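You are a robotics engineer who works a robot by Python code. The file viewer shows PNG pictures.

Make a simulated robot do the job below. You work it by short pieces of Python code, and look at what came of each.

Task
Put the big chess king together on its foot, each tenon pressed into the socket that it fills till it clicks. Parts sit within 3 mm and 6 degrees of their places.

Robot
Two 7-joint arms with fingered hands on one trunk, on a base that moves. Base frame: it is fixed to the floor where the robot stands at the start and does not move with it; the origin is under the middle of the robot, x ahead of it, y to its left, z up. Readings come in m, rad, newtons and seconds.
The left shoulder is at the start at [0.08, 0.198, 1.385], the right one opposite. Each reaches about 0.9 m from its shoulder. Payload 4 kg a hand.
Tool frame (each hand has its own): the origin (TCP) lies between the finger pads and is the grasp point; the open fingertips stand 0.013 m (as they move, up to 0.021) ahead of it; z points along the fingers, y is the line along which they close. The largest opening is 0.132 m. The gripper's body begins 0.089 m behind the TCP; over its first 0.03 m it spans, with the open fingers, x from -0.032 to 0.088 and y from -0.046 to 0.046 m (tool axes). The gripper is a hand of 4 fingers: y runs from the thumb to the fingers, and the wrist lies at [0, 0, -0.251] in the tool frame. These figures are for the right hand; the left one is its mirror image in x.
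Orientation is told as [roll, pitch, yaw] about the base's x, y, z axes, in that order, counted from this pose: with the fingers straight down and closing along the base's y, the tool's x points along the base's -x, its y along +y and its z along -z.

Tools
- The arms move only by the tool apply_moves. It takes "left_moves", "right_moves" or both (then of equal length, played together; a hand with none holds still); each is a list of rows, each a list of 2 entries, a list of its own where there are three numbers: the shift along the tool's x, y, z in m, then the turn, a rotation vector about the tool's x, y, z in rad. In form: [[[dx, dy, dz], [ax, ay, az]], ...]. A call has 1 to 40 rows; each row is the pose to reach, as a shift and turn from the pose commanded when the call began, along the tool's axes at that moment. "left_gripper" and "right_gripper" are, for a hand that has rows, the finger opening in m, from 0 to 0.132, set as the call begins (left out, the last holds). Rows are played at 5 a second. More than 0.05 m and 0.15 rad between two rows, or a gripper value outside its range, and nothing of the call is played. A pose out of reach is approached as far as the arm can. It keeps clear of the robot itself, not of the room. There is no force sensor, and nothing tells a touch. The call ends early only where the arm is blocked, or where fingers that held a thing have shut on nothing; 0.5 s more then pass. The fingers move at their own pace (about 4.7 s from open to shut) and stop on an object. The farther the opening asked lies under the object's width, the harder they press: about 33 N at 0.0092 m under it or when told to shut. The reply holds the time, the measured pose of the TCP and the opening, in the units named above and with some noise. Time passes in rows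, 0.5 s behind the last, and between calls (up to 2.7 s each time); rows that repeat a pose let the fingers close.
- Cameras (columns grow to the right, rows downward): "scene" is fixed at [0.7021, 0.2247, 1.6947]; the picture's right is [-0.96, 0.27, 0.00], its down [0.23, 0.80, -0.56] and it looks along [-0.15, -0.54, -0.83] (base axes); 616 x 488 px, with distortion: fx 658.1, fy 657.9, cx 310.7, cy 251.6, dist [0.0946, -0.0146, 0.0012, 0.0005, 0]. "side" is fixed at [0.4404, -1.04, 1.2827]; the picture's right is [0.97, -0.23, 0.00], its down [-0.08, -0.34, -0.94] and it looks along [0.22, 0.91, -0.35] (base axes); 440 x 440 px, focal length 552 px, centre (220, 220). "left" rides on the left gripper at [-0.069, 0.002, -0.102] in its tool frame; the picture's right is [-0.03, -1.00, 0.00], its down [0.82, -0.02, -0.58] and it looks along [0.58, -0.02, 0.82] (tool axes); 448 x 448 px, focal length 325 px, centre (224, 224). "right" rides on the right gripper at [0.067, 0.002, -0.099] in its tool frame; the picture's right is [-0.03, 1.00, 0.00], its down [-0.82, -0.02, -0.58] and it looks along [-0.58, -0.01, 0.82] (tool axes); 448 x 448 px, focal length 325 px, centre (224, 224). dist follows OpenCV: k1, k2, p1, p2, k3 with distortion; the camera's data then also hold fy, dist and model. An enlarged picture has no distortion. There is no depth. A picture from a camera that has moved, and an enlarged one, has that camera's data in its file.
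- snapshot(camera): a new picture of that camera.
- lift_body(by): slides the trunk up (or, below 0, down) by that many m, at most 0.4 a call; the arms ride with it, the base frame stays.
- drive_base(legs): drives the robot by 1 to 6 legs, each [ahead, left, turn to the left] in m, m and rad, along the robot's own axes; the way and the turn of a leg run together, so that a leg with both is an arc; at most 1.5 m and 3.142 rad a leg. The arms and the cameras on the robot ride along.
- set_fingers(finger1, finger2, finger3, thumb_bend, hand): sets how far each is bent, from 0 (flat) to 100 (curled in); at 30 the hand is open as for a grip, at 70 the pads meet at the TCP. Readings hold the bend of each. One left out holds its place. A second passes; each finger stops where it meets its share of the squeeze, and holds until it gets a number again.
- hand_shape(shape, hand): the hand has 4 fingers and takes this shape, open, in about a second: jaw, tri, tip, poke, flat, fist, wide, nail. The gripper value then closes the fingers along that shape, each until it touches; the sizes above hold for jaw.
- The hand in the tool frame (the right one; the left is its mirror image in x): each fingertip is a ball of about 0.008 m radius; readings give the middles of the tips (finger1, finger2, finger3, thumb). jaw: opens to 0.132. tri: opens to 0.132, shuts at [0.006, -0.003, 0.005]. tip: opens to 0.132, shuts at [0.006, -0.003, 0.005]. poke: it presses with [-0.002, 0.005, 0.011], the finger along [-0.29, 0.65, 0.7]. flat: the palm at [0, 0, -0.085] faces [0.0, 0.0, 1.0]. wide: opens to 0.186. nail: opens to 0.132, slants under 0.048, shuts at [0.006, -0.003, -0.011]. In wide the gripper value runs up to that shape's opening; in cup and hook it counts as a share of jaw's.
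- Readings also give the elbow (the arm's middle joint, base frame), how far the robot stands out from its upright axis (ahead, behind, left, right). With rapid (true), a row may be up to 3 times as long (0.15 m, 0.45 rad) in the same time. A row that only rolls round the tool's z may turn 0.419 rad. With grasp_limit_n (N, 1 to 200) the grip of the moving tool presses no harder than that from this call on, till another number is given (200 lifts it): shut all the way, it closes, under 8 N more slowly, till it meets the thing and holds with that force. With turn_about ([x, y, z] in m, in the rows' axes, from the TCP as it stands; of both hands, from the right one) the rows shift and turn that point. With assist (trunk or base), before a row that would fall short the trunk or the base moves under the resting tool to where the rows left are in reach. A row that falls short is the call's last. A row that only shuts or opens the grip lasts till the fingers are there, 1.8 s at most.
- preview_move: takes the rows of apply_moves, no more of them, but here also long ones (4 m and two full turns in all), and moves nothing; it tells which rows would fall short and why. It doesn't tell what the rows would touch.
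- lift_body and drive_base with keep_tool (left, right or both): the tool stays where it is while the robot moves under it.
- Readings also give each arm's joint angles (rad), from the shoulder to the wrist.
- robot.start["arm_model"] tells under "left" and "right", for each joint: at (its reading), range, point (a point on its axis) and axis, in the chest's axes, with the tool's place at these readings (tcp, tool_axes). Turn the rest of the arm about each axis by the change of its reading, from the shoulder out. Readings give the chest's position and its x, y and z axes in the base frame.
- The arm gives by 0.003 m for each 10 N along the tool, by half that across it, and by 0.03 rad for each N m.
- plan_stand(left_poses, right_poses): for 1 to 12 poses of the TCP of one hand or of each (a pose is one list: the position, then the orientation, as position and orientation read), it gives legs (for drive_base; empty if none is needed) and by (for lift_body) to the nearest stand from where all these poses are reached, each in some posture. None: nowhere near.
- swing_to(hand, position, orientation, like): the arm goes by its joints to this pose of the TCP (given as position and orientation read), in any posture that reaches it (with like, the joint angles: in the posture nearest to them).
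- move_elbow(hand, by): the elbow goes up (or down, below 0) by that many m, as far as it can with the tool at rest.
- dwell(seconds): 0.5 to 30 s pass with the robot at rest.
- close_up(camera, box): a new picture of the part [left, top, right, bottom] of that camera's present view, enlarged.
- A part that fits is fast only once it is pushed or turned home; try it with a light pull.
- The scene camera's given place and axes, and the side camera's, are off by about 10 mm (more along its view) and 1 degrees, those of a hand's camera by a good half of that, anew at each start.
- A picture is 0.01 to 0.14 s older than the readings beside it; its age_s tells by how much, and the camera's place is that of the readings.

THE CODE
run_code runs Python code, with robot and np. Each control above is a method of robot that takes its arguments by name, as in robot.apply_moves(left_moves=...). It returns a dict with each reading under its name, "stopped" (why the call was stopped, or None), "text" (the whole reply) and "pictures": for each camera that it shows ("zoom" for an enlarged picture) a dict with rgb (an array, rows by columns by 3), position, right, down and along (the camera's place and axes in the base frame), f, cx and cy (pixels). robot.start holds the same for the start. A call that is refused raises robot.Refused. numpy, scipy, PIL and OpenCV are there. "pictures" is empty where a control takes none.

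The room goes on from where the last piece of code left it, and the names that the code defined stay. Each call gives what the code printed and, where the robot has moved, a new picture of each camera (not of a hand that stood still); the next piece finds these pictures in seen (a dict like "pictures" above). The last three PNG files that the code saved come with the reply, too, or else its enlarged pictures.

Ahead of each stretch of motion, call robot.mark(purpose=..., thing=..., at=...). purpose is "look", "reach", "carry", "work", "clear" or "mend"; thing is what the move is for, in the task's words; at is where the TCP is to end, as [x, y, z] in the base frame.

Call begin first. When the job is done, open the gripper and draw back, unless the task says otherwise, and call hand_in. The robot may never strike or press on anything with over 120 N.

Request:
begin()

```text
The code runs in /workdir/runs/start0.
time_s: 0.0
left_position: [0.3869, 0.0352, 0.9862]
left_orientation: [0.0, 0.0, 0.001]
left_grip_width: 0.1318
left_shape: jaw
left_bend: [30.0, 30.0, 30.0, 30.0]
left_fingertips: [[-0.0177, 0.0742, 0.0055], [0.0177, 0.0734, 0.005], [0.0179, -0.0735, 0.0053], [-0.0178, -0.0739, 0.0053]]
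left_joint angles: [-0.487, -0.503, 1.223, 1.312, 1.943, 2.756, -2.281]
left_elbow: [0.1315, 0.1721, 1.1339]
right_position: [0.3624, -0.2828, 0.9869]
right_orientation: [0.0, 0.002, 0.0]
right_grip_width: 0.1318
right_shape: jaw
right_bend: [30.0, 30.0, 30.0, 30.0]
right_fingertips: [[0.0168, 0.0741, 0.0052], [-0.0178, 0.0747, 0.0052], [-0.0179, -0.0742, 0.0046], [0.018, -0.0737, 0.0048]]
right_joint angles: [0.291, -0.723, 1.257, 1.508, 1.913, 2.789, 0.051]
right_elbow: [0.0854, -0.1987, 1.1342]
trunk travel left (down, up): [-0.794, 0.046]
robot x, y, heading: [0.0007, -0.006, 0.004]
stands out: [0.482, 0.275, 0.312, 0.365]
chest position: [0.0016, -0.0005, 1.3843]
chest axes: [[1.0, 0.0, -0.0011], [0.0, 1.0, 0.0005], [0.0011, -0.0005, 1.0]]
at 0 s; pictures: scene, right, left, side
```

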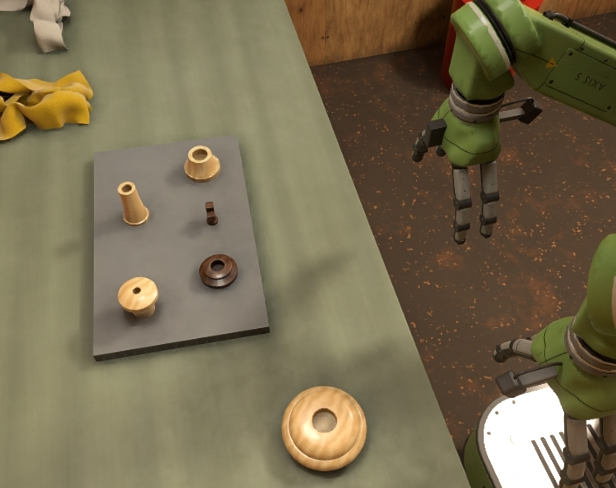

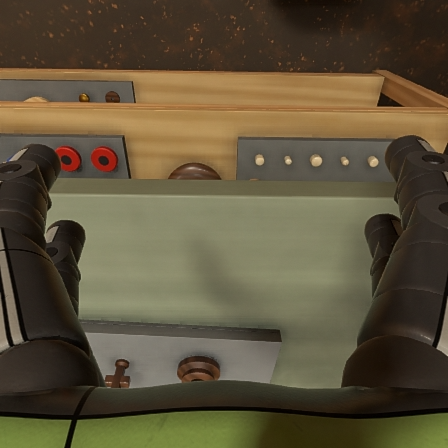

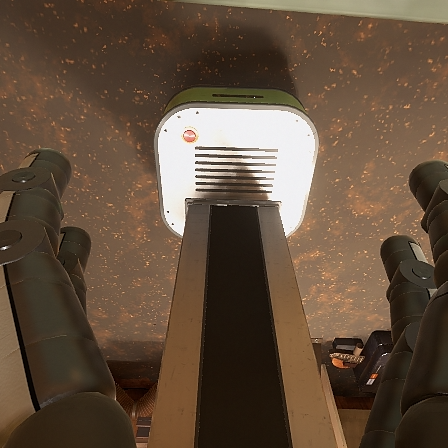

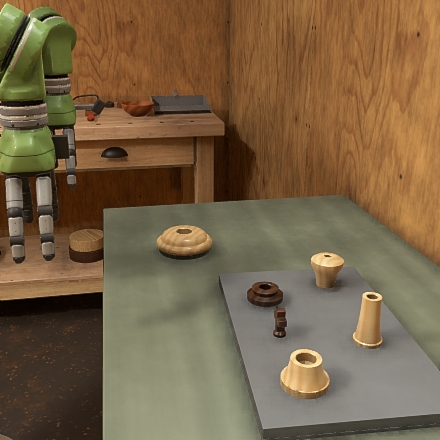

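```python
import numpy as np, cv2
from PIL import Image
print(robot.start.keys())
for k,v in robot.start['pictures'].items():
    print(k,{a:b for a,b in v.items() if a!='rgb'})
print(robot.start['arm_model'])
def save(p,n): Image.fromarray(np.asarray(p['rgb']).astype(np.uint8)).save(n)
Z={}
def zoom(cam,box,name):
    r=robot.close_up(camera=cam,box=box)
    p=r['pictures']['zoom']; Z[name]=p; save(p,name+'.png')
    print(name,{a:b for a,b in p.items() if a!='rgb'},p['rgb'].shape)
    return p
zoom('scene',[80,120,290,330],'sc_board')
zoom('side',[230,230,410,410],'sd_board')
zoom('scene',[270,375,380,485],'sc_foot')
```

```text
dict_keys(['stopped', 'text', 'time_s', 'left_position', 'left_orientation', 'left_grip_width', 'left_shape', 'left_bend', 'left_fingertips', 'left_joint angles', 'left_elbow', 'right_position', 'right_orientation', 'right_grip_width', 'right_shape', 'right_bend', 'right_fingertips', 'right_joint angles', 'right_elbow', 'trunk travel left (down, up)', 'robot x, y, heading', 'stands out', 'chest position', 'chest axes', 'pictures', 'arm_model'])
scene {'position': array([0.7021, 0.2247, 1.6947]), 'right': array([-0.9615,  0.2748,  0.    ]), 'down': array([ 0.2281,  0.7981, -0.5576]), 'along': array([-0.1532, -0.5361, -0.8301]), 'f': 658.1, 'cx': 310.7, 'cy': 251.6, 'fy': 657.9, 'dist': array([ 0.0946, -0.0146,  0.0012,  0.0005,  0.    ]), 'model': 'radial', 'age_s': 0.025}
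right {'position': array([ 0.295 , -0.2806,  1.0849]), 'right': array([2.560e-02, 9.997e-01, 7.000e-04]), 'down': array([ 0.8174, -0.0214,  0.5756]), 'along': array([ 0.5754, -0.0142, -0.8177]), 'f': 325.0, 'cx': 224.0, 'cy': 224.0, 'age_s': 0.017}
left {'position': array([0.4574, 0.0359, 1.0882]), 'right': array([ 0.0261, -0.9997,  0.0021]), 'down': array([-0.8152, -0.0201,  0.579 ]), 'along': array([-0.5788, -0.0168, -0.8153]), 'f': 325.0, 'cx': 224.0, 'cy': 224.0, 'age_s': 0.017}
side {'position': array([ 0.4404, -1.04  ,  1.2827]), 'right': array([ 0.9728, -0.2316,  0.    ]), 'down': array([-0.0806, -0.3385, -0.9375]), 'along': array([ 0.2171,  0.912 , -0.3479]), 'f': 551.5, 'cx': 220.0, 'cy': 220.0, 'age_s': 0.024}
{'left': {'at': [-0.48712, -0.50248, 1.22295, 1.31231, 1.94325, 2.75657, -2.28184], 'range': [[-1.8675, 1.8675], [-1.15192, 2.16421], [-0.45379, 1.65806], [0.03491, 2.56563], [-2.86234, 2.86234], [-2.86234, 2.86234], [-3.00197, 3.00197]], 'point': [[0.0783, 0.1982, 0.1002], [0.0784, 0.1982, 0.0001], [0.0071, 0.236, -0.1471], [0.1291, 0.1714, -0.2494], [0.2205, 0.123, -0.238], [0.3845, 0.0361, -0.1454], [0.3846, 0.0359, -0.2154]], 'axis': [[-0.0011, 0.0005, 1.0], [-0.4681, -0.8837, -0.0001], [-0.4681, -0.8837, -0.0001], [-0.4681, -0.8837, -0.0001], [-0.7906, 0.4188, -0.4467], [-0.5664, 0.6565, 0.4982], [-0.0016, 0.0016, 1.0]], 'slides': [False, False, False, False, False, False, False], 'tcp': [0.3849, 0.0357, -0.3967], 'tool_axes': [[-1.0, -0.0006, -0.0016], [-0.0006, 1.0, -0.0016], [0.0016, -0.0016, -1.0]]}, 'right': {'at': [0.29112, -0.72292, 1.25594, 1.50849, 1.9134, 2.78851, 0.05149], 'range': [[-1.8675, 1.8675], [-1.15192, 2.16421], [-0.45379, 1.65806], [0.03491, 2.56563], [-2.86234, 2.86234], [-2.86234, 2.86234], [-3.00197, 3.00197]], 'point': [[0.0783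, -0.1968, 0.1004], [0.0784, -0.1969, 0.0003], [-0.0279, -0.1651, -0.1258], [0.0838, -0.1985, -0.2519], [0.1828, -0.2282, -0.2396], [0.3598, -0.2812, -0.1453], [0.3599, -0.2813, -0.2153]], 'axis': [[0.0011, -0.0005, -1.0], [-0.2871, -0.9579, 0.0001], [-0.2871, -0.9579, 0.0001], [-0.2871, -0.9579, 0.0001], [0.8532, -0.2556, 0.4546], [0.8654, 0.0443, -0.4991], [0.0013, -0.0005, -1.0]], 'slides': [False, False, False, False, False, False, False], 'tcp': [0.3601, -0.2814, -0.3967], 'tool_axes': [[-1.0, 0.0, -0.0013], [0.0, 1.0, -0.0005], [0.0013, -0.0005, -1.0]]}}
sc_board {'position': array([0.7021, 0.2247, 1.6947]), 'right': array([-0.9615,  0.2748,  0.    ]), 'down': array([ 0.2281,  0.7981, -0.5576]), 'along': array([-0.1532, -0.5361, -0.8301]), 'f': 1531.7, 'cx': 597.6, 'cy': 305.4, 'age_s': 0.025} (488, 616, 3)
sd_board {'position': array([ 0.4404, -1.04  ,  1.2827]), 'right': array([ 0.9728, -0.2316,  0.    ]), 'down': array([-0.0806, -0.3385, -0.9375]), 'along': array([ 0.2171,  0.912 , -0.3479]), 'f': 1348.1, 'cx': -24.4, 'cy': -24.4, 'age_s': 0.024} (440, 440, 3)
sc_foot {'position': array([0.7021, 0.2247, 1.6947]), 'right': array([-0.9615,  0.2748,  0.    ]), 'down': array([ 0.2281,  0.7981, -0.5576]), 'along': array([-0.1532, -0.5361, -0.8301]), 'f': 2980.6, 'cx': 243.7, 'cy': -556.4, 'age_s': 0.025} (488, 616, 3)
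at 0 s; pictures: sc_board.png, sd_board.png, sc_foot.png
```

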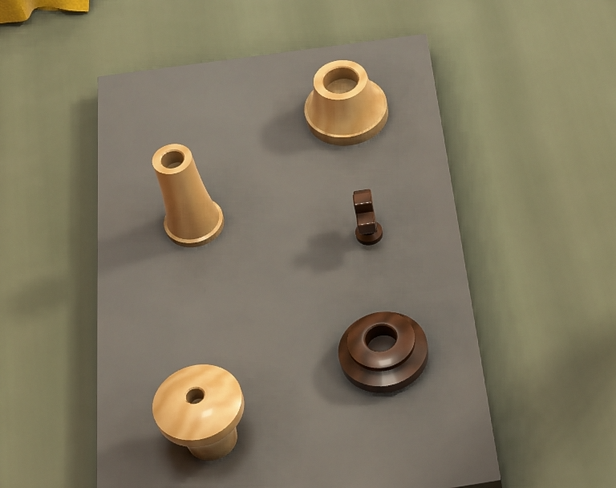

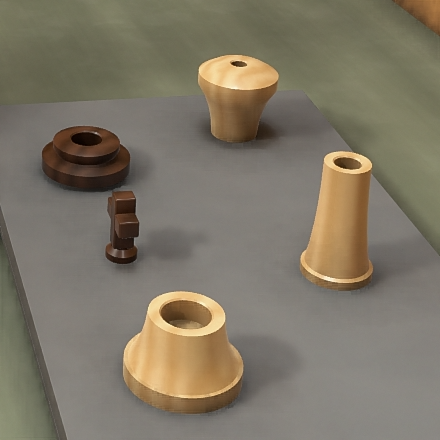

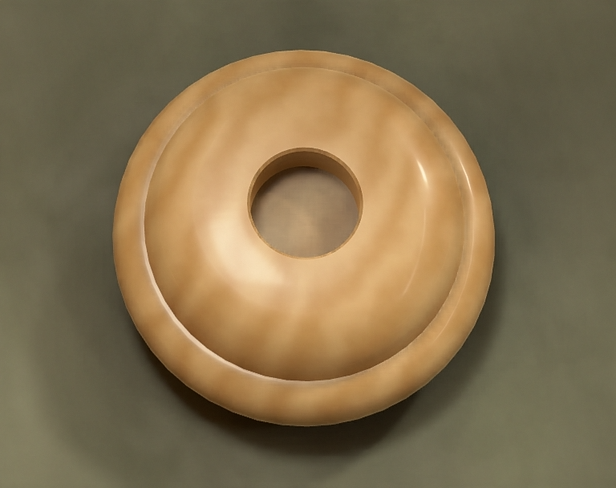

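```python
sc={'cone':(202,163),'stem':(131,203),'cross':(211,213),'collar':(218,271),'head':(138,298),'foot':(324,428)}
sd={'cone':(305,373),'stem':(369,320),'cross':(279,322),'collar':(265,294),'head':(327,270),'foot':(184,242)}
import io,contextlib
with contextlib.redirect_stdout(io.StringIO()):
    for k,(u,v) in sc.items():
        zoom('scene',[u-52,v-41,u+52,v+41] if k!='foot' else [u-63,v-50,u+63,v+50],'sc_'+k)
    for k,(u,v) in sd.items():
        zoom('side',[u-37,v-37,u+37,v+37],'sd_'+k)
def mont(names,fn,cols=3):
    ims=[Z[n]['rgb'] for n in names]
    rows=[np.hstack(ims[i:i+cols]) for i in range(0,len(ims),cols)]
    Image.fromarray(np.vstack(rows).astype(np.uint8)).save(fn)
mont(['sc_'+k for k in sc],'m_sc.png'); mont(['sd_'+k for k in sd],'m_sd.png')
for n,p in Z.items(): print(n,p['f'],p['cx'],p['cy'])
```

```text
sc_board 1531.7 597.6 305.4
sd_board 1348.1 -24.4 -24.4
sc_foot 3233.4 243.1 -614.8
sc_cone 3920.4 952.3 769.7
sc_stem 3932.2 1372.6 533.1
sc_cross 3920.1 899.5 473.4
sc_collar 3916.5 857.5 128.6
sc_head 3928.3 1330.4 -31.4
sd_cone 3279.1 -285.4 -689.7
sd_stem 3279.1 -665.9 -374.6
sd_cross 3279.1 -130.8 -386.5
sd_collar 3279.1 -47.6 -220.0
sd_head 3279.1 -416.2 -77.3
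sd_foot 3279.1 434.1 89.2
at 0 s; pictures: sd_foot.png, m_sc.png, m_sd.png
```

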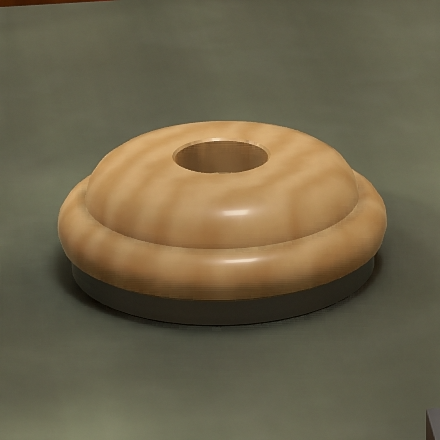

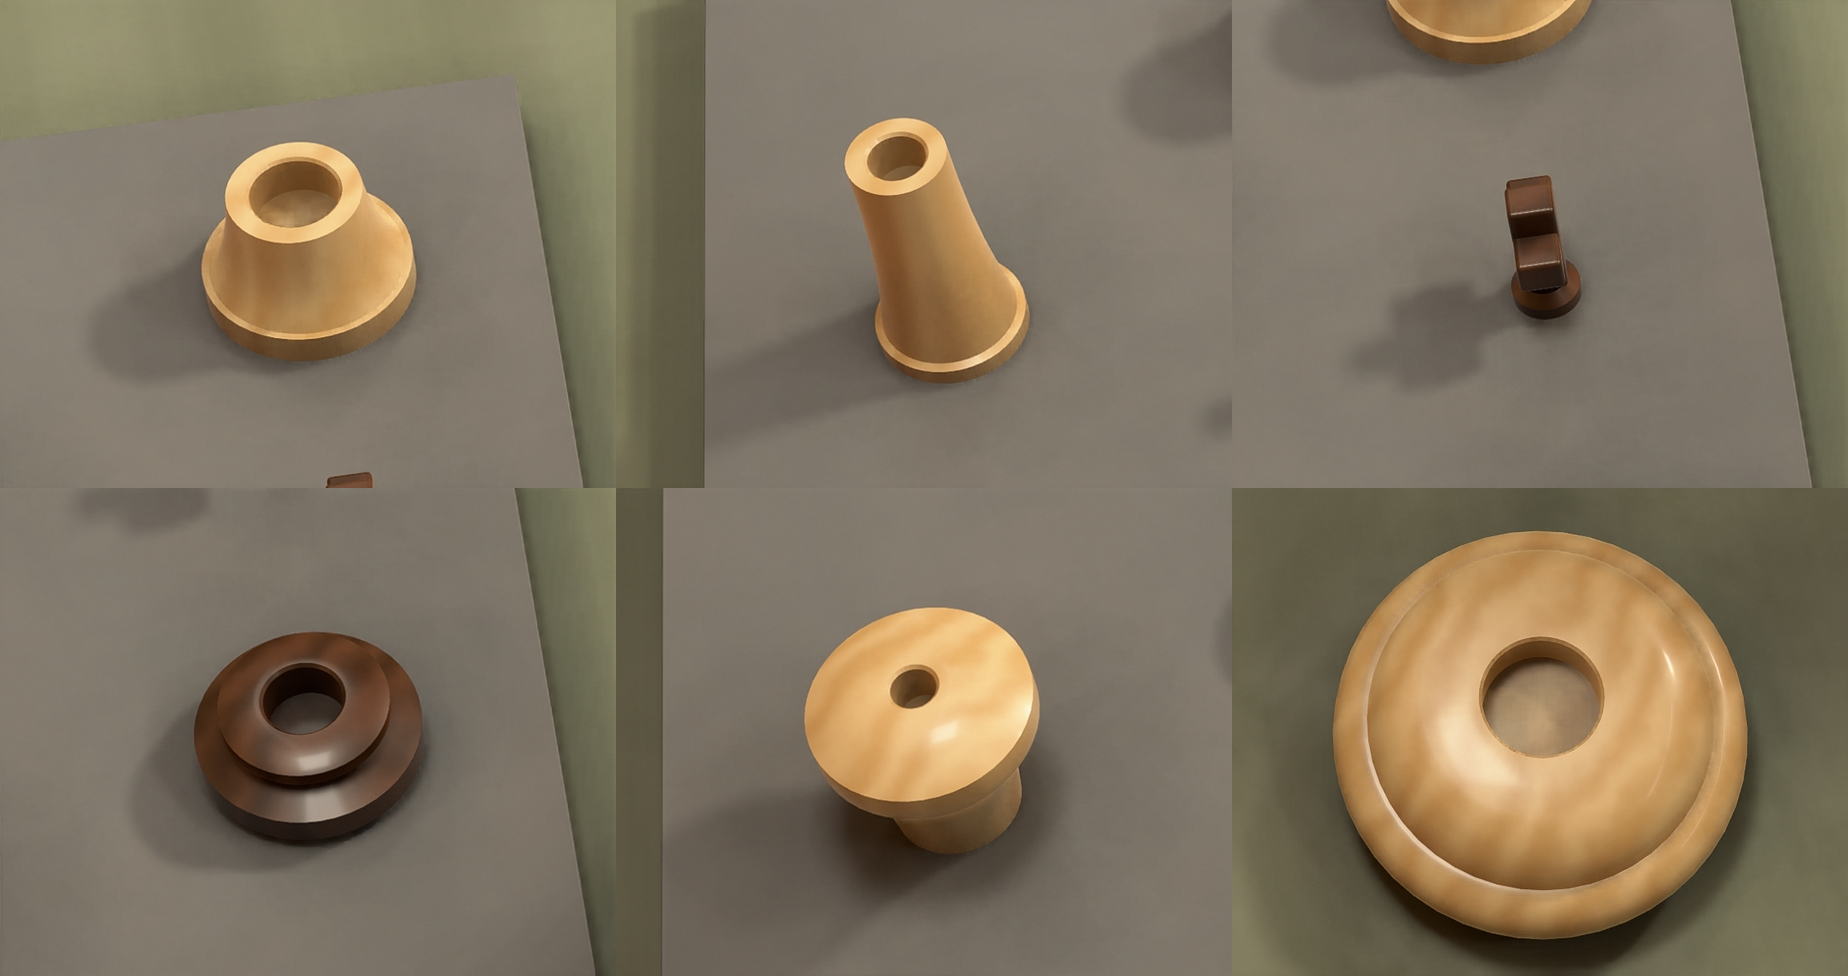

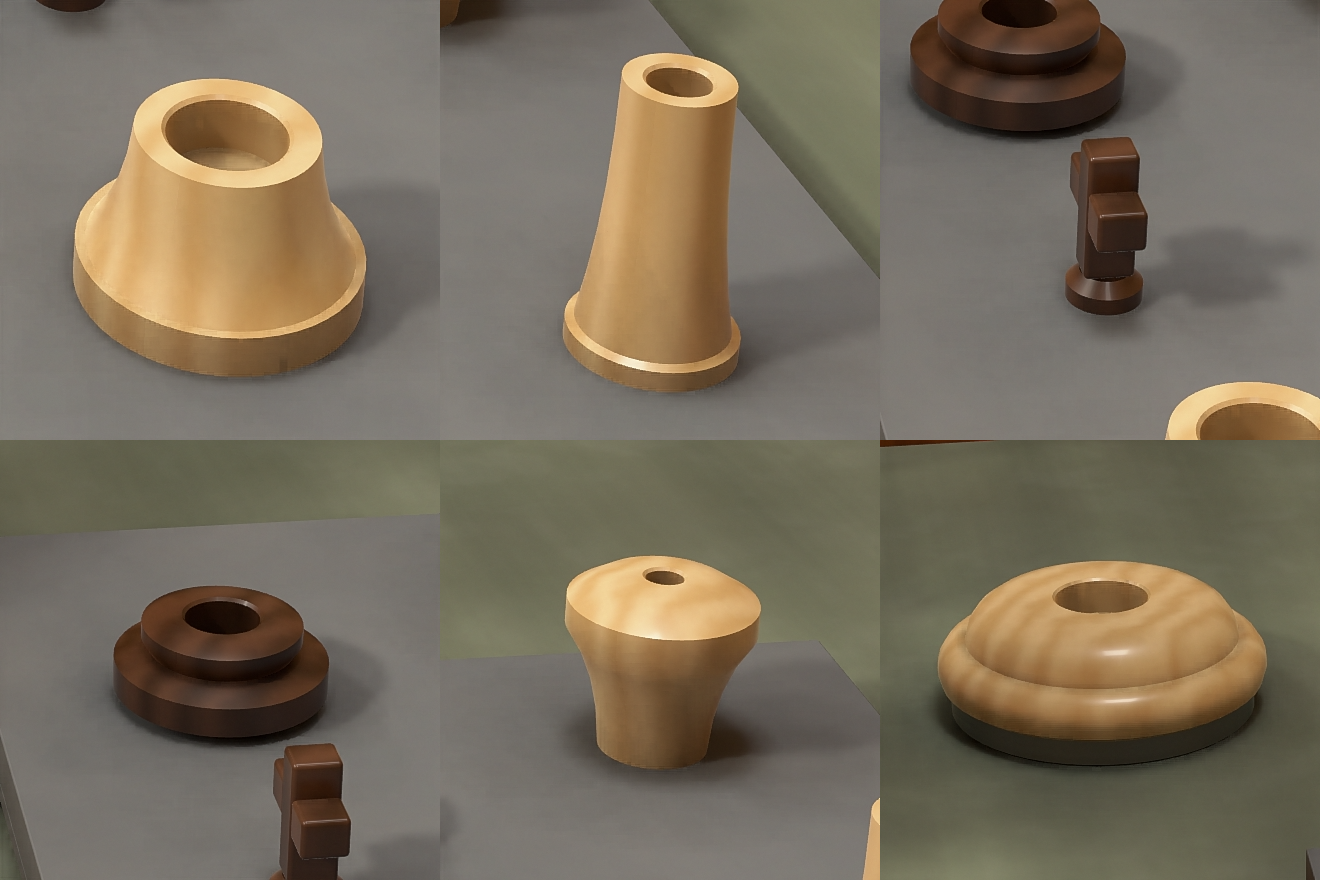

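```python
def ray(p,u,v):
    d=p['along']+p['right']*(u-p['cx'])/p['f']+p['down']*(v-p['cy'])/p.get('fy',p['f'])
    return np.array(p['position'],float),d/np.linalg.norm(d)
def tri(rs):
    A=np.zeros((3,3));b=np.zeros(3)
    for o,d in rs:
        M=np.eye(3)-np.outer(d,d);A+=M;b+=M@o
    X=np.linalg.solve(A,b)
    return X,[np.linalg.norm(np.cross(X-o,d)) for o,d in rs]
def proj(p,X):
    d=np.asarray(X)-p['position'];z=d@p['along']
    return np.stack([p['cx']+p['f']*(d@p['right'])/z,p['cy']+p.get('fy',p['f'])*(d@p['down'])/z],-1)
a={'cone':(295,192),'stem':(280,157),'cross':(297,194),'collar':(303,209),'head':(298,198),'foot':(310,209)}
b={'cone':(227.5,132.5),'stem':(240,80),'cross':(230,147),'collar':(222,176),'head':(224,137),'foot':(221,156)}
for k in a:
    X,e=tri([ray(Z['sc_'+k],*a[k]),ray(Z['sd_'+k],*b[k])])
    print(k,X.round(4),np.round(e,4),'mm/px',[(round(1000*((X-Z[c+k]['position'])@Z[c+k]['along'])/Z[c+k]['f'],4)) for c in('sc_','sd_')])
with contextlib.redirect_stdout(io.StringIO()):
    zoom('scene',[390,110,570,255],'sc_rh0')
    zoom('side',[0,160,110,270],'sd_rh0')
    zoom('scene',[440,330,616,488],'sc_lh0')
```

```text
cone [ 0.6727 -0.519   0.8987] [0.0023 0.0023] mm/px [np.float64(0.2714), np.float64(0.201)]
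stem [ 0.7911 -0.4509  0.9316] [0.0016 0.0016] mm/px [np.float64(0.2497), np.float64(0.2243)]
cross [ 0.6783 -0.4102  0.9037] [0.0022 0.0022] mm/px [np.float64(0.2553), np.float64(0.2311)]
collar [ 0.6884 -0.3103  0.8878] [0.0019 0.0019] mm/px [np.float64(0.2448), np.float64(0.2613)]
head [ 0.8026 -0.2818  0.9157] [0.0015 0.0015] mm/px [np.float64(0.2298), np.float64(0.2738)]
foot [ 0.6056 -0.047   0.8865] [0.0009 0.0009] mm/px [np.float64(0.2571), np.float64(0.3291)]
at 0 s; pictures: sc_rh0.png, sd_rh0.png, sc_lh0.png
```

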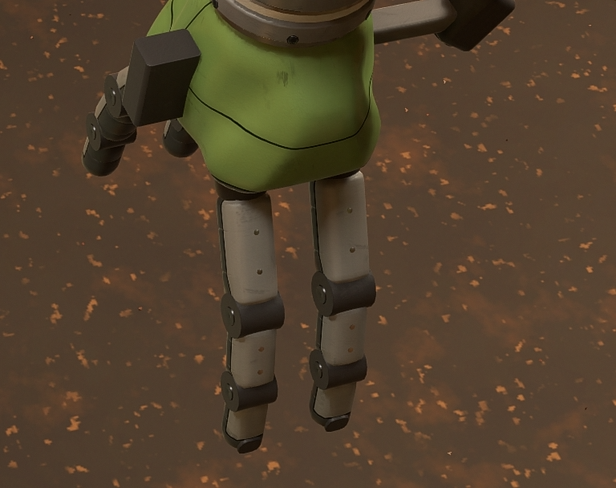

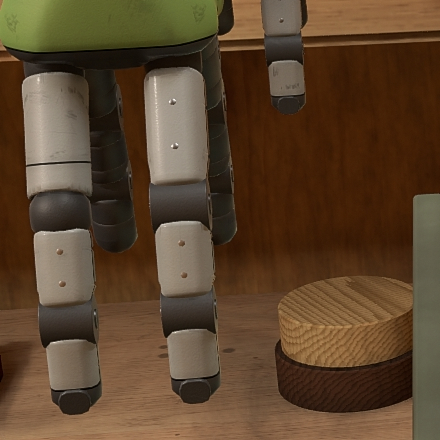

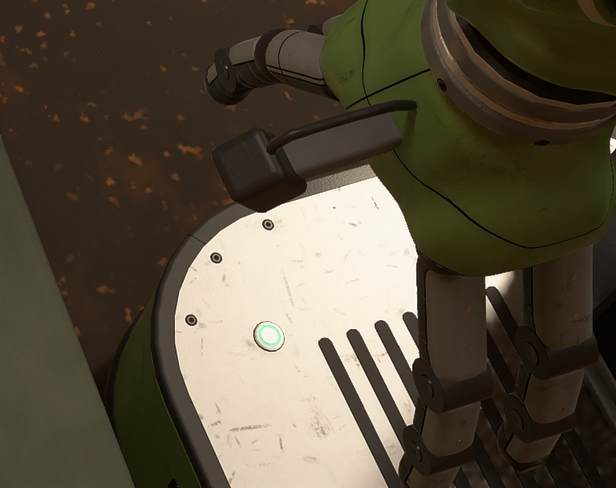

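```python
from scipy.spatial.transform import Rotation as Rot
R0=np.diag([-1.,1.,-1.])
def Rof(o): return Rot.from_euler('xyz',o).as_matrix()@R0
S=robot.start
P=S['pictures']
def undist(p,u,v):
    if 'dist' not in p: return u,v
    K=np.array([[p['f'],0,p['cx']],[0,p['fy'],p['cy']],[0,0,1]])
    q=cv2.undistortPoints(np.array([[[u,v]]],float),K,p['dist'],P=K)[0,0]; return q
def onz(p,u,v,z):
    o,d=ray(p,*undist(p,u,v)); return o+d*(z-o[2])/d[2]
for uv in [(285,0),(380,255),(469,486)]: print('edge sc',onz(P['scene'],*uv,0.848).round(3))
for uv in [(104,209),(103,430),(346,196)]: print('edge sd',onz(P['side'],*uv,0.848).round(3))
for uv in [(60,193),(390,197)]: print('edge rh',onz(P['right'],*uv,0.848).round(3))
print('board corners')
for a_,b_ in [((269,327),(219,272)),((93,355),(356,267)),((238.5,134.5),(262,429))]:
    print(tri([ray(P['scene'],*undist(P['scene'],*a_)),ray(P['side'],*b_)]))
def tips(r,h='right'):
    return np.array(r[h+'_position'])+np.array(r[h+'_fingertips'])@Rof(r[h+'_orientation']).T
ims=[]
for n in ['sc_rh0','sd_rh0']:
    im=Z[n]['rgb'].astype(np.uint8).copy()
    for h in ('right','left'):
      for t in tips(S,h):
        u,v=proj(Z[n],t); r=0.008*Z[n]['f']/((t-Z[n]['position'])@Z[n]['along'])
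        cv2.circle(im,(int(u),int(v)),int(r),(255,0,0),1)
    Image.fromarray(im).save('o_'+n+'.png')
im=P['right']['rgb'].astype(np.uint8).copy()
for t in tips(S):
    p=P['right'];u,v=proj(p,t); r=0.008*p['f']/((t-p['position'])@p['along']);cv2.circle(im,(int(u),int(v)),int(r),(255,0,0),1)
Image.fromarray(im).resize((896,896)).save('o_r.png')
for yaw in (0,np.pi/2,-np.pi/2):
    poses=[[0.673,-0.519,0.89,0,0,yaw],[0.791,-0.451,0.89,0,0,yaw],[0.791,-0.451,0.98,0,0,yaw],[0.803,-0.282,0.90,0,0,yaw],[0.803,-0.282,1.0,0,0,yaw],[0.606,-0.047,0.91,0,0,yaw],[0.606,-0.047,1.13,0,0,yaw]]
    try: print(robot.plan_stand(right_poses=poses)['text'])
    except Exception as e: print(e)
```

```text
edge sc [ 0.426 -0.935  0.848]
edge sc [ 0.445 -0.287  0.848]
edge sc [0.454 0.066 0.848]
edge sd [0.459 0.238 0.848]
edge sd [ 0.428 -0.527  0.848]
edge sd [1.067 0.197 0.848]
edge rh [ 0.426 -0.421  0.848]
edge rh [ 0.438 -0.144  0.848]
board corners
(array([ 0.63940409, -0.2026083 ,  0.86767172]), [np.float64(0.0014016869152482724), np.float64(0.0014016869152479172)])
(array([ 0.88076443, -0.23086992,  0.86355825]), [np.float64(0.0005194099091472715), np.float64(0.0005194099091474057)])
(array([ 0.59895124, -0.58119157,  0.86131559]), [np.float64(0.0023462225590040802), np.float64(0.002346222559003972)])
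legs: [[0.15, -0.3, 0.0], [0.0, 0.0, 0.524]]
by: 0.0
legs: [[0.15, -0.3, 0.0], [0.0, 0.0, 0.524]]
by: 0.0
legs: [[0.15, -0.3, 0.0], [0.0, 0.0, 0.524]]
by: 0.0
at 0 s; pictures: scene, side, o_sc_rh0.png, o_sd_rh0.png, o_r.png
```

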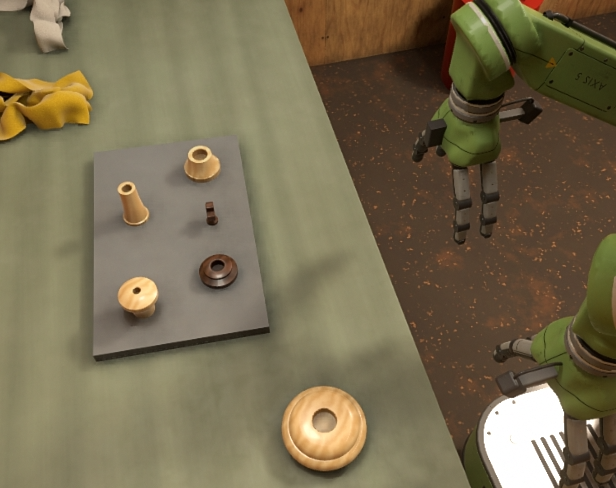

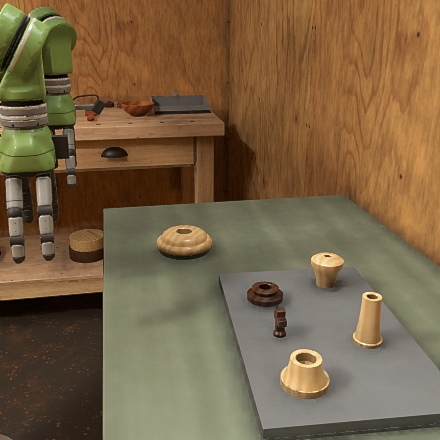

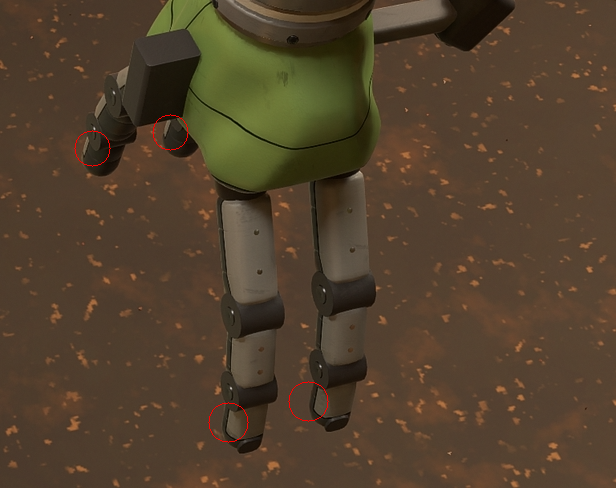

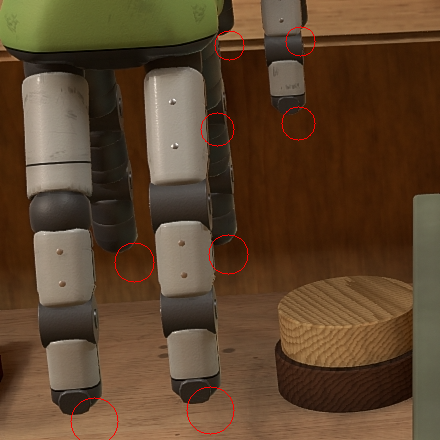

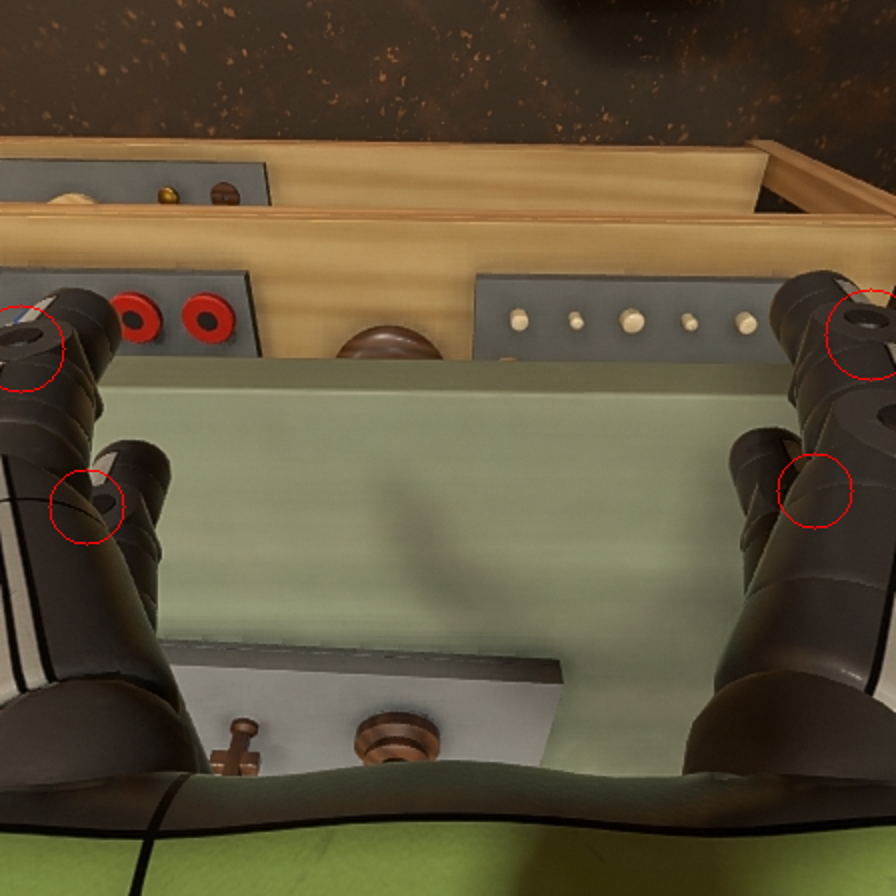

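```python
from scipy.optimize import least_squares
AM=robot.start['arm_model']
def fk(q,h='right'):
    m=AM[h];R=np.eye(3);t=np.zeros(3);pts=[]
    for i in range(7):
        p=np.array(m['point'][i]);a=np.array(m['axis'][i]);a=a/np.linalg.norm(a)
        pts.append(R@p+t)
        Ri=Rot.from_rotvec(a*(q[i]-m['at'][i])).as_matrix()
        t=R@(p-Ri@p)+t;R=R@Ri
    return R@np.array(m['tcp'])+t,R@np.array(m['tool_axes']).T,np.array(pts)
def ik(p,Rt,h='right',q0=None):
    m=AM[h];lo,hi=np.array(m['range']).T;q0=np.array(m['at']) if q0 is None else q0
    def f(q):
        a,B,_=fk(q,h);return np.r_[a-p,0.3*Rot.from_matrix(B@Rt.T).as_rotvec(),0.002*(q-q0)]
    s=least_squares(f,q0,bounds=(lo,hi));return s.x,np.linalg.norm(s.fun[:6])
for dz in (0,-0.1):
  for z in (0.885,1.0,1.15):
    for r in (0.4,0.5,0.55,0.58,0.6,0.62,0.64):
        q,e=ik(np.array([0.078+r,-0.197,z-1.384-dz]),R0)
        print(dz,z,r,q.round(2),round(e,4))
r=robot.snapshot(camera='right');print(r['text'],r.keys())
for i in range(3):
    r=robot.snapshot(camera='right');print({a:b for a,b in r['pictures']['right'].items() if a!='rgb'})
for uv in [(237,88),(163,105),(305,108),(154,135),(319,135),(237,103)]: print(onz(P['left'],*uv,0.03).round(3),onz(P['left'],*uv,0.25).round(3))
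with contextlib.redirect_stdout(io.StringIO()):
    zoom('right',[0,130,130,260],'r_tipsA'); zoom('right',[318,125,448,255],'r_tipsB');zoom('right',[90,300,238,448],'r_parts0')
```

```text
0 0.885 0.4 [-0.   -0.17  0.75  1.23  2.31  2.28  0.74] 0.0
0 0.885 0.5 [-0.    0.28  0.53  0.9   2.42  2.1   0.85] 0.0001
0 0.885 0.55 [-0.    0.56  0.33  0.7   2.51  1.94  0.94] 0.0001
0 0.885 0.58 [-0.    0.81  0.14  0.54  2.58  1.79  1.01] 0.0002
0 0.885 0.6 [-0.    1.12 -0.15  0.36  2.68  1.58  1.1 ] 0.0018
0 0.885 0.62 [-0.    1.18 -0.21  0.33  2.7   1.51  1.13] 0.0162
0 0.885 0.64 [-0.    1.19 -0.21  0.33  2.71  1.48  1.14] 0.0309
0 1.0 0.4 [ 0.   -0.23  1.1   1.19  1.85  2.86  0.28] 0.0
0 1.0 0.5 [-0.    0.27  0.73  0.99  2.06  2.62  0.49] 0.0
0 1.0 0.55 [-0.    0.53  0.54  0.83  2.21  2.43  0.64] 0.0001
0 1.0 0.58 [0.   0.7  0.4  0.71 2.31 2.29 0.74] 0.0001
0 1.0 0.6 [0.   0.84 0.28 0.62 2.38 2.17 0.81] 0.0002
0 1.0 0.62 [0.   1.03 0.11 0.51 2.46 2.03 0.89] 0.0003
0 1.0 0.64 [ 0.    1.34 -0.19  0.34  2.58  1.79  1.01] 0.0049
0 1.15 0.4 [ 0.   -0.22  1.66  0.69  1.85  2.86  0.27] 0.051
0 1.15 0.5 [0.   0.33 1.41 0.32 1.85 2.86 0.27] 0.0001
0 1.15 0.55 [0.   0.61 0.99 0.45 1.85 2.86 0.27] 0.0001
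0 1.15 0.58 [0.   0.82 0.66 0.59 1.85 2.86 0.27] 0.0001
0 1.15 0.6 [0.   0.97 0.44 0.62 1.95 2.75 0.37] 0.0001
0 1.15 0.62 [0.   1.13 0.27 0.56 2.11 2.57 0.53] 0.0002
0 1.15 0.64 [0.   1.35 0.05 0.45 2.28 2.33 0.71] 0.0004
-0.1 0.885 0.4 [-0.   -0.21  1.01  1.24  1.91  2.8   0.33] 0.0
-0.1 0.885 0.5 [-0.    0.27  0.7   0.99  2.12  2.55  0.55] 0.0001
-0.1 0.885 0.55 [-0.    0.52  0.52  0.82  2.26  2.36  0.69] 0.0001
-0.1 0.885 0.58 [-0.    0.7   0.38  0.7   2.35  2.23  0.78] 0.0001
-0.1 0.885 0.6 [-0.    0.85  0.26  0.61  2.42  2.11  0.85] 0.0002
-0.1 0.885 0.62 [-0.    1.05  0.07  0.48  2.5   1.96  0.93] 0.0003
-0.1 0.885 0.64 [ 0.    1.33 -0.2   0.34  2.6   1.75  1.03] 0.0074
-0.1 1.0 0.4 [ 0.   -0.32  1.66  0.75  1.85  2.86  0.27] 0.0161
-0.1 1.0 0.5 [0.   0.26 1.21 0.6  1.85 2.86 0.27] 0.0001
-0.1 1.0 0.55 [0.   0.58 0.76 0.73 1.85 2.86 0.27] 0.0001
-0.1 1.0 0.58 [0.   0.77 0.53 0.72 1.99 2.7  0.42] 0.0001
-0.1 1.0 0.6 [0.   0.9  0.4  0.66 2.11 2.56 0.54] 0.0001
-0.1 1.0 0.62 [0.   1.06 0.25 0.57 2.23 2.4  0.66] 0.0002
-0.1 1.0 0.64 [0.   1.28 0.03 0.44 2.37 2.19 0.8 ] 0.0004
-0.1 1.15 0.4 [0.   0.4  1.66 0.03 1.85 2.86 0.27] 0.097
-0.1 1.15 0.5 [0.   0.54 1.56 0.03 1.85 2.86 0.27] 0.0266
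-0.1 1.15 0.55 [0.   0.89 1.14 0.03 1.85 2.86 0.27] 0.0036
-0.1 1.15 0.58 [0.   1.05 0.84 0.16 1.85 2.86 0.27] 0.0001
-0.1 1.15 0.6 [0.   1.19 0.58 0.29 1.85 2.86 0.27] 0.0001
-0.1 1.15 0.62 [0.   1.38 0.21 0.46 1.89 2.82 0.32] 0.0002
-0.1 1.15 0.64 [ 0.    1.71 -0.17  0.35  2.22  2.41  0.65] 0.0027
taken dict_keys(['stopped', 'text', 'taken', 'pictures'])
{'position': array([ 0.295 , -0.2806,  1.0849]), 'right': array([2.560e-02, 9.997e-01, 7.000e-04]), 'down': array([ 0.8174, -0.0214,  0.5756]), 'along': array([ 0.5754, -0.0142, -0.8177]), 'f': 325.0, 'cx': 224.0, 'cy': 224.0, 'age_s': 0.017}
{'position': array([ 0.295 , -0.2806,  1.0849]), 'right': array([2.560e-02, 9.997e-01, 7.000e-04]), 'down': array([ 0.8174, -0.0214,  0.5756]), 'along': array([ 0.5754, -0.0142, -0.8177]), 'f': 325.0, 'cx': 224.0, 'cy': 224.0, 'age_s': 0.017}
{'position': array([ 0.295 , -0.2806,  1.0849]), 'right': array([2.560e-02, 9.997e-01, 7.000e-04]), 'down': array([ 0.8174, -0.0214,  0.5756]), 'along': array([ 0.5754, -0.0142, -0.8177]), 'f': 325.0, 'cx': 224.0, 'cy': 224.0, 'age_s': 0.017}
[ 0.221 -0.013  0.03 ] [ 0.27  -0.002  0.25 ]
[0.164 0.219 0.03 ] [0.225 0.181 0.25 ]
[ 0.166 -0.232  0.03 ] [ 0.227 -0.176  0.25 ]
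[0.065 0.257 0.03 ] [0.147 0.211 0.25 ]
[ 0.079 -0.294  0.03 ] [ 0.158 -0.226  0.25 ]
[ 0.176 -0.015  0.03 ] [ 0.234 -0.004  0.25 ]
at 0 s; pictures: r_tipsA.png, r_tipsB.png, r_parts0.png
```

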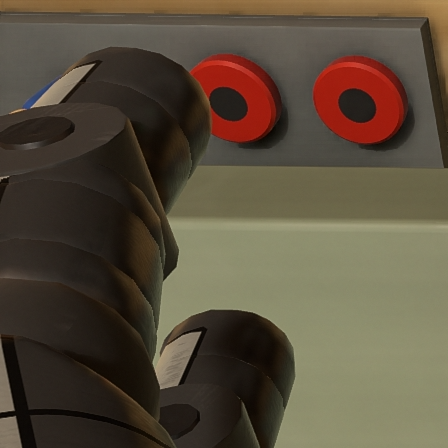

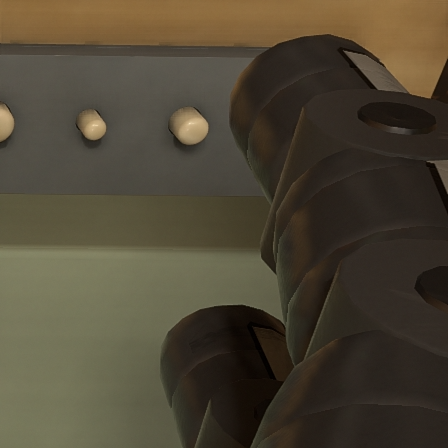

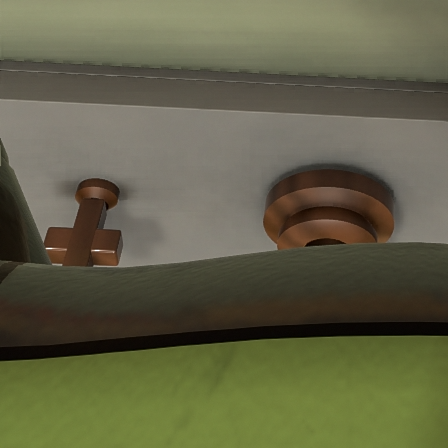

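```python
th=np.pi/4
al=Rot.from_euler('z',-th/2).as_matrix()[:2,:2]@np.array([0.07,-0.30])/np.sinc(th/2/np.pi)
robot.mark(purpose='reach',thing='lowest body part of the chess king',at=[0.522,-0.24,0.987])
r=robot.drive_base(legs=[[float(al[0]),float(al[1]),th]])
print(r['text']); LOG=[('start',S),('drive',r)]
for k,v in r['pictures'].items(): print(k,{a:b for a,b in v.items() if a!='rgb'})
```

```text
time_s: 2.6
left_position: [0.3142, 0.0092, 0.9866]
left_orientation: [-0.001, 0.003, 0.799]
left_grip_width: 0.1318
left_shape: jaw
left_bend: [30.0, 30.0, 30.0, 30.0]
left_fingertips: [[-0.0177, 0.0742, 0.0055], [0.0177, 0.0734, 0.005], [0.0179, -0.0735, 0.0053], [-0.0178, -0.0739, 0.0053]]
left_joint angles: [-0.485, -0.501, 1.223, 1.311, 1.943, 2.756, -2.283]
left_elbow: [0.04, -0.079, 1.1374]
right_position: [0.5241, -0.2295, 0.9869]
right_orientation: [-0.002, 0.002, 0.797]
right_grip_width: 0.1318
right_shape: jaw
right_bend: [30.0, 30.0, 30.0, 30.0]
right_fingertips: [[0.0168, 0.0741, 0.0052], [-0.0178, 0.0747, 0.0052], [-0.0179, -0.0742, 0.0046], [0.018, -0.0737, 0.0048]]
right_joint angles: [0.291, -0.724, 1.26, 1.504, 1.911, 2.791, 0.049]
right_elbow: [0.2723, -0.3697, 1.1326]
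trunk travel left (down, up): [-0.794, 0.046]
robot x, y, heading: [0.0686, -0.2932, 0.801]
stands out: [0.482, 0.275, 0.314, 0.364]
chest position: [0.0718, -0.2915, 1.3844]
chest axes: [[0.6982, 0.7159, -0.0013], [-0.7159, 0.6982, -0.0012], [0.0, 0.0018, 1.0]]
at 3 s; pictures: scene, right, left, side
```

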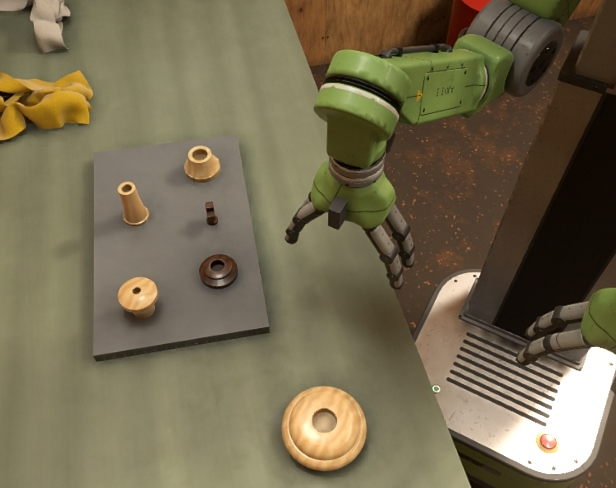

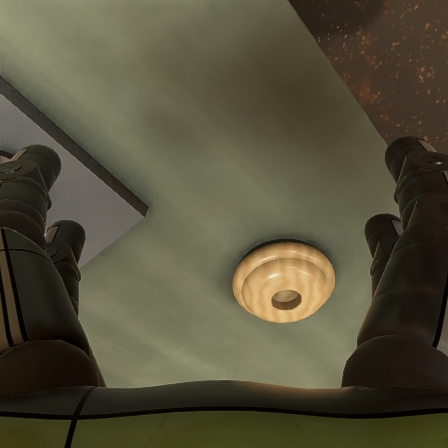

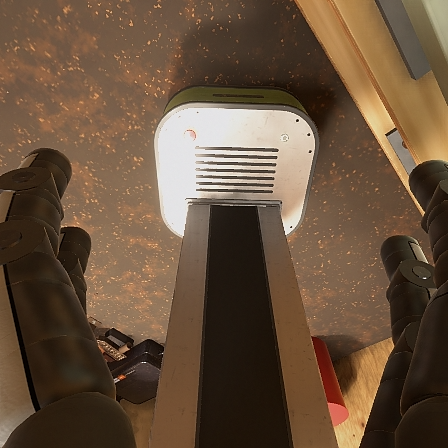

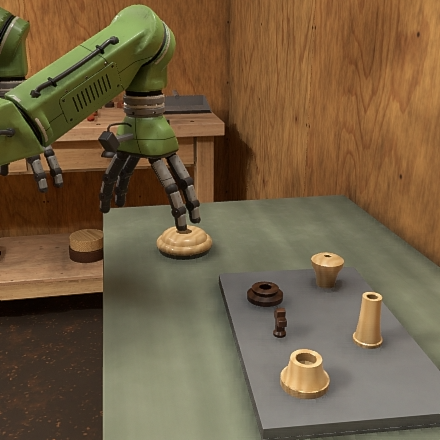

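```python
def qz(cam,box,name):
    r_=robot.close_up(camera=cam,box=[float(x) for x in box]);p=r_['pictures']['zoom'];p['cam']=cam;p['stop']=len(LOG)-1;Z[name]=p;return p
for n in Z:
    Z[n]['cam']={'sc':'scene','sd':'side','r_':'right'}[n[:2]];Z[n]['stop']=0
def info(p): print({a:b for a,b in p.items() if a!='rgb'})
info(seen['right'])
p=qz('right',[224,220,344,340],'r1_foot');save(p,'a.png');info(p)
p=qz('scene',[275,185,425,304],'sc1_hand');save(p,'b.png')
p=qz('side',[92,130,212,250],'sd1_hand');save(p,'c.png')
qz('right',[108,172,183,247],'r1_corner')
for (n,r_),pp in zip(LOG,[P['right'],seen['right']]):
    R=Rof(r_['right_orientation']);print(R.T@(pp['position']-r_['right_position']),R.T@pp['right'],R.T@pp['down'],R.T@pp['along'])
```

```text
{'position': array([ 0.4767, -0.2759,  1.0866]), 'right': array([-0.6974,  0.7167, -0.0024]), 'down': array([0.585 , 0.5712, 0.5758]), 'along': array([ 0.414 ,  0.4002, -0.8176]), 'f': 325.0, 'cx': 224.0, 'cy': 224.0, 'age_s': 0.045}
{'position': array([ 0.4767, -0.2759,  1.0866]), 'right': array([-0.6974,  0.7167, -0.0024]), 'down': array([0.585 , 0.5712, 0.5758]), 'along': array([ 0.414 ,  0.4002, -0.8176]), 'f': 1213.3, 'cx': 0.0, 'cy': 14.9, 'age_s': 0.045, 'cam': 'right', 'stop': 1}
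[ 0.06759587  0.0022     -0.097865  ] [-2.55985488e-02  9.99700000e-01 -7.51198566e-04] [-0.81624717 -0.0214     -0.57723365] [-0.57703425 -0.0142      0.81654757]
[ 0.06651322  0.00127742 -0.09956993] [-2.52516366e-02  9.99696775e-01  3.50109942e-04] [-0.8162354  -0.02039719 -0.57739398] [-0.57720843 -0.01480382  0.81647846]
at 3 s; pictures: a.png, b.png, c.png
```

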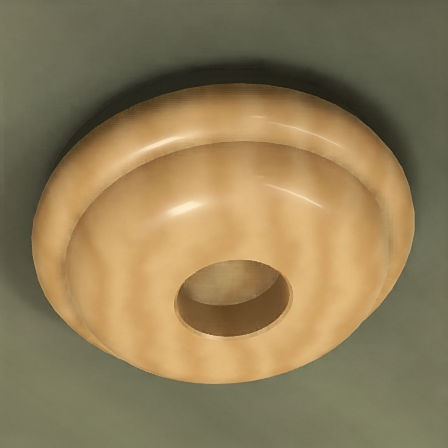

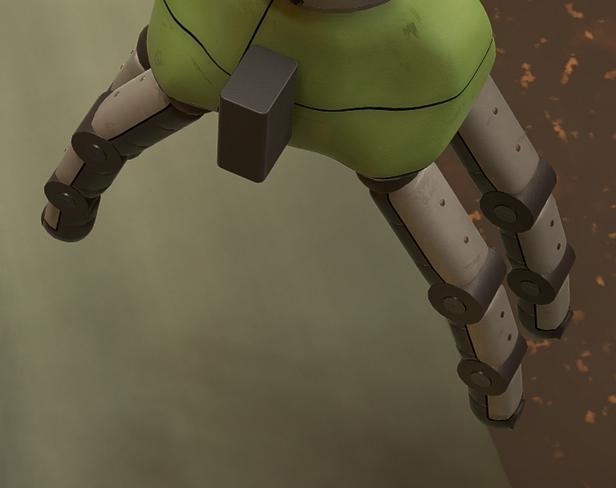

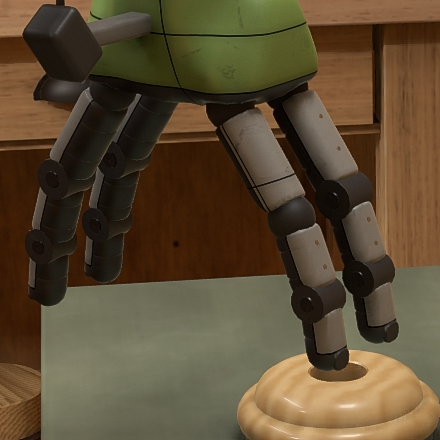

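```python
CMD={'p':np.array([0.5243,-0.2298,0.9872]),'R':Rof([-0.001,0.002,0.7972])}
def rows_for(poses):
    return [[(CMD['R'].T@(p-CMD['p'])).tolist(),Rot.from_matrix(CMD['R'].T@R).as_rotvec().tolist()] for p,R in poses]
def path(p,R=None,via=(),vmax=0.04,wmax=0.12,nmin=2,smooth=3):
    R=CMD['R'] if R is None else R
    pts=np.array([CMD['p'],*via,p],float)
    for _ in range(smooth if len(pts)>2 else 0):   # corner cutting
        new=[pts[0]]
        for i in range(len(pts)-1):
            a_,b_=pts[i],pts[i+1]
            if i>0:new.append(.75*a_+.25*b_)
            if i<len(pts)-2:new.append(.25*a_+.75*b_)
        pts=np.array(new+[pts[-1]])
    L=np.r_[0,np.cumsum(np.linalg.norm(np.diff(pts,axis=0),axis=1))]+np.arange(len(pts))*1e-12
    rv=Rot.from_matrix(R@CMD['R'].T).as_rotvec()
    n=max(nmin,int(np.ceil(max(L[-1]/vmax,np.linalg.norm(rv)/wmax)*1.58)))
    s=(1-np.cos(np.pi*np.arange(1,n+1)/n))/2
    return [(np.array([np.interp(t*L[-1],L,pts[:,k]) for k in range(3)]),Rot.from_rotvec(rv*t).as_matrix()@CMD['R']) for t in s]
CMDS={0:None,1:dict(CMD)}
def play(poses,name,grip=None,**kw):
    if grip is not None: kw['right_gripper']=float(grip)
    r=robot.apply_moves(right_moves=rows_for(poses),**kw)
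    CMD['p'],CMD['R']=poses[-1][0].copy(),poses[-1][1].copy()
    LOG.append((name,r));CMDS[len(LOG)-1]=dict(CMD);rep(r,name);return r
def rep(r,name=''):
    print(len(LOG)-1,name,'t',r['time_s'],'stopped:',r['stopped'],'| cmd',CMD['p'].round(4),'pos',r['right_position'],'diff mm',((np.array(r['right_position'])-CMD['p'])*1e3).round(1),'ori',r['right_orientation'],'w',r['right_grip_width'])
    print('   tips',r['right_fingertips'],'bend',r['right_bend'],'q',r['right_joint angles'],'chest',r['chest position'])
    known=('time_s','left_','right_','trunk','robot x','stands','chest')
    ex=[l for l in r['text'].split('\n') if not l.startswith(known)]
    if ex: print('   ',ex)
def Ry(y): return Rof([0,0,y])
robot.mark(purpose='reach',thing='lowest body part of the chess king',at=[0.678,-0.52,0.885])
r=play(path([0.60,-0.375,0.98],Ry(0.33)),'mid',grip=0.105)
```

```text
2 mid t 5.2 stopped: None | cmd [ 0.6   -0.375  0.98 ] pos [0.6002, -0.377, 0.9799] diff mm [ 0.2 -2.  -0.1] ori [0.006, 0.002, 0.337] w 0.1034
   tips [[0.0171, 0.0599, 0.0047], [-0.0181, 0.0605, 0.0046], [-0.0178, -0.0597, 0.0055], [0.0177, -0.0604, 0.0054]] bend [38.0, 38.0, 38.0, 39.0] q [0.81, -0.571, 1.227, 1.351, 2.009, 2.688, 0.087] chest [0.0726, -0.2927, 1.3894]
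    ["right joints allow a turn about the tool's z of: [2.967, -0.873]"]
at 5 s; pictures: scene, right, side
```

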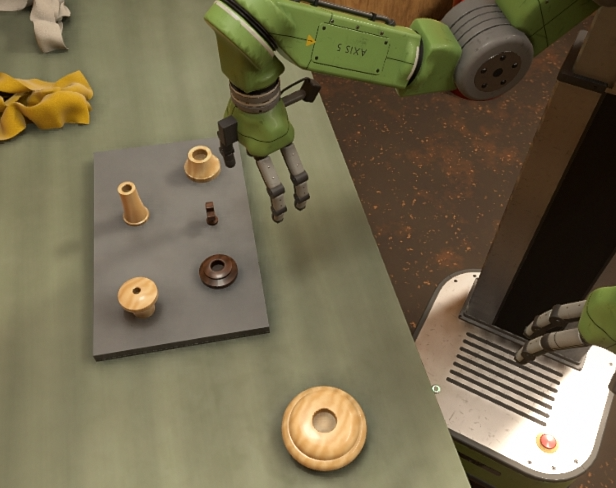

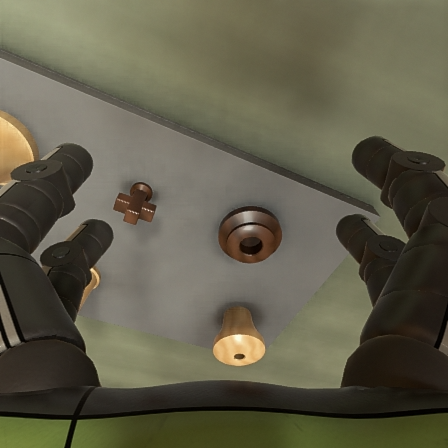

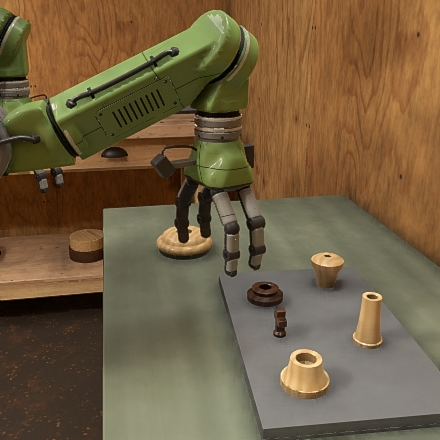

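```python
info(r['pictures']['right']);info(seen['right'])
def cz(cam,u,v,h,name):
    W,H={'scene':(616,488),'side':(440,440),'right':(448,448),'left':(448,448)}[cam]
    hw=h*W/H
    u=min(max(u,hw),W-hw);v=min(max(v,h),H-h)
    return qz(cam,[u-hw,v-h,u+hw,v+h],name)
cz('right',136,203,38,'r2_cross');cz('right',250,235,40,'r2_collar');cz('right',239,337,38,'r2_head')
cz('right',75,200,70,'r2_tipsA');cz('right',375,195,70,'r2_tipsB');cz('right',38,145,38,'r2_cone')
info(Z['r2_cone'])
mont(['r2_cross','r2_collar','r2_head','r2_tipsA','r2_tipsB','r2_cone'],'a.png')
save(cz('scene',265,172,56,'sc2_hand'),'b.png');save(cz('side',220,230,52,'sd2_hand'),'c.png')
```

```text
Traceback (most recent call last):
  File "code9", line 2, in <module>
    info(r['pictures']['right']);info(seen['right'])
         ~~~~~~~~~~~~~^^^^^^^^^
KeyError: 'right'
at 5 s; pictures: none, as the robot has not moved
```

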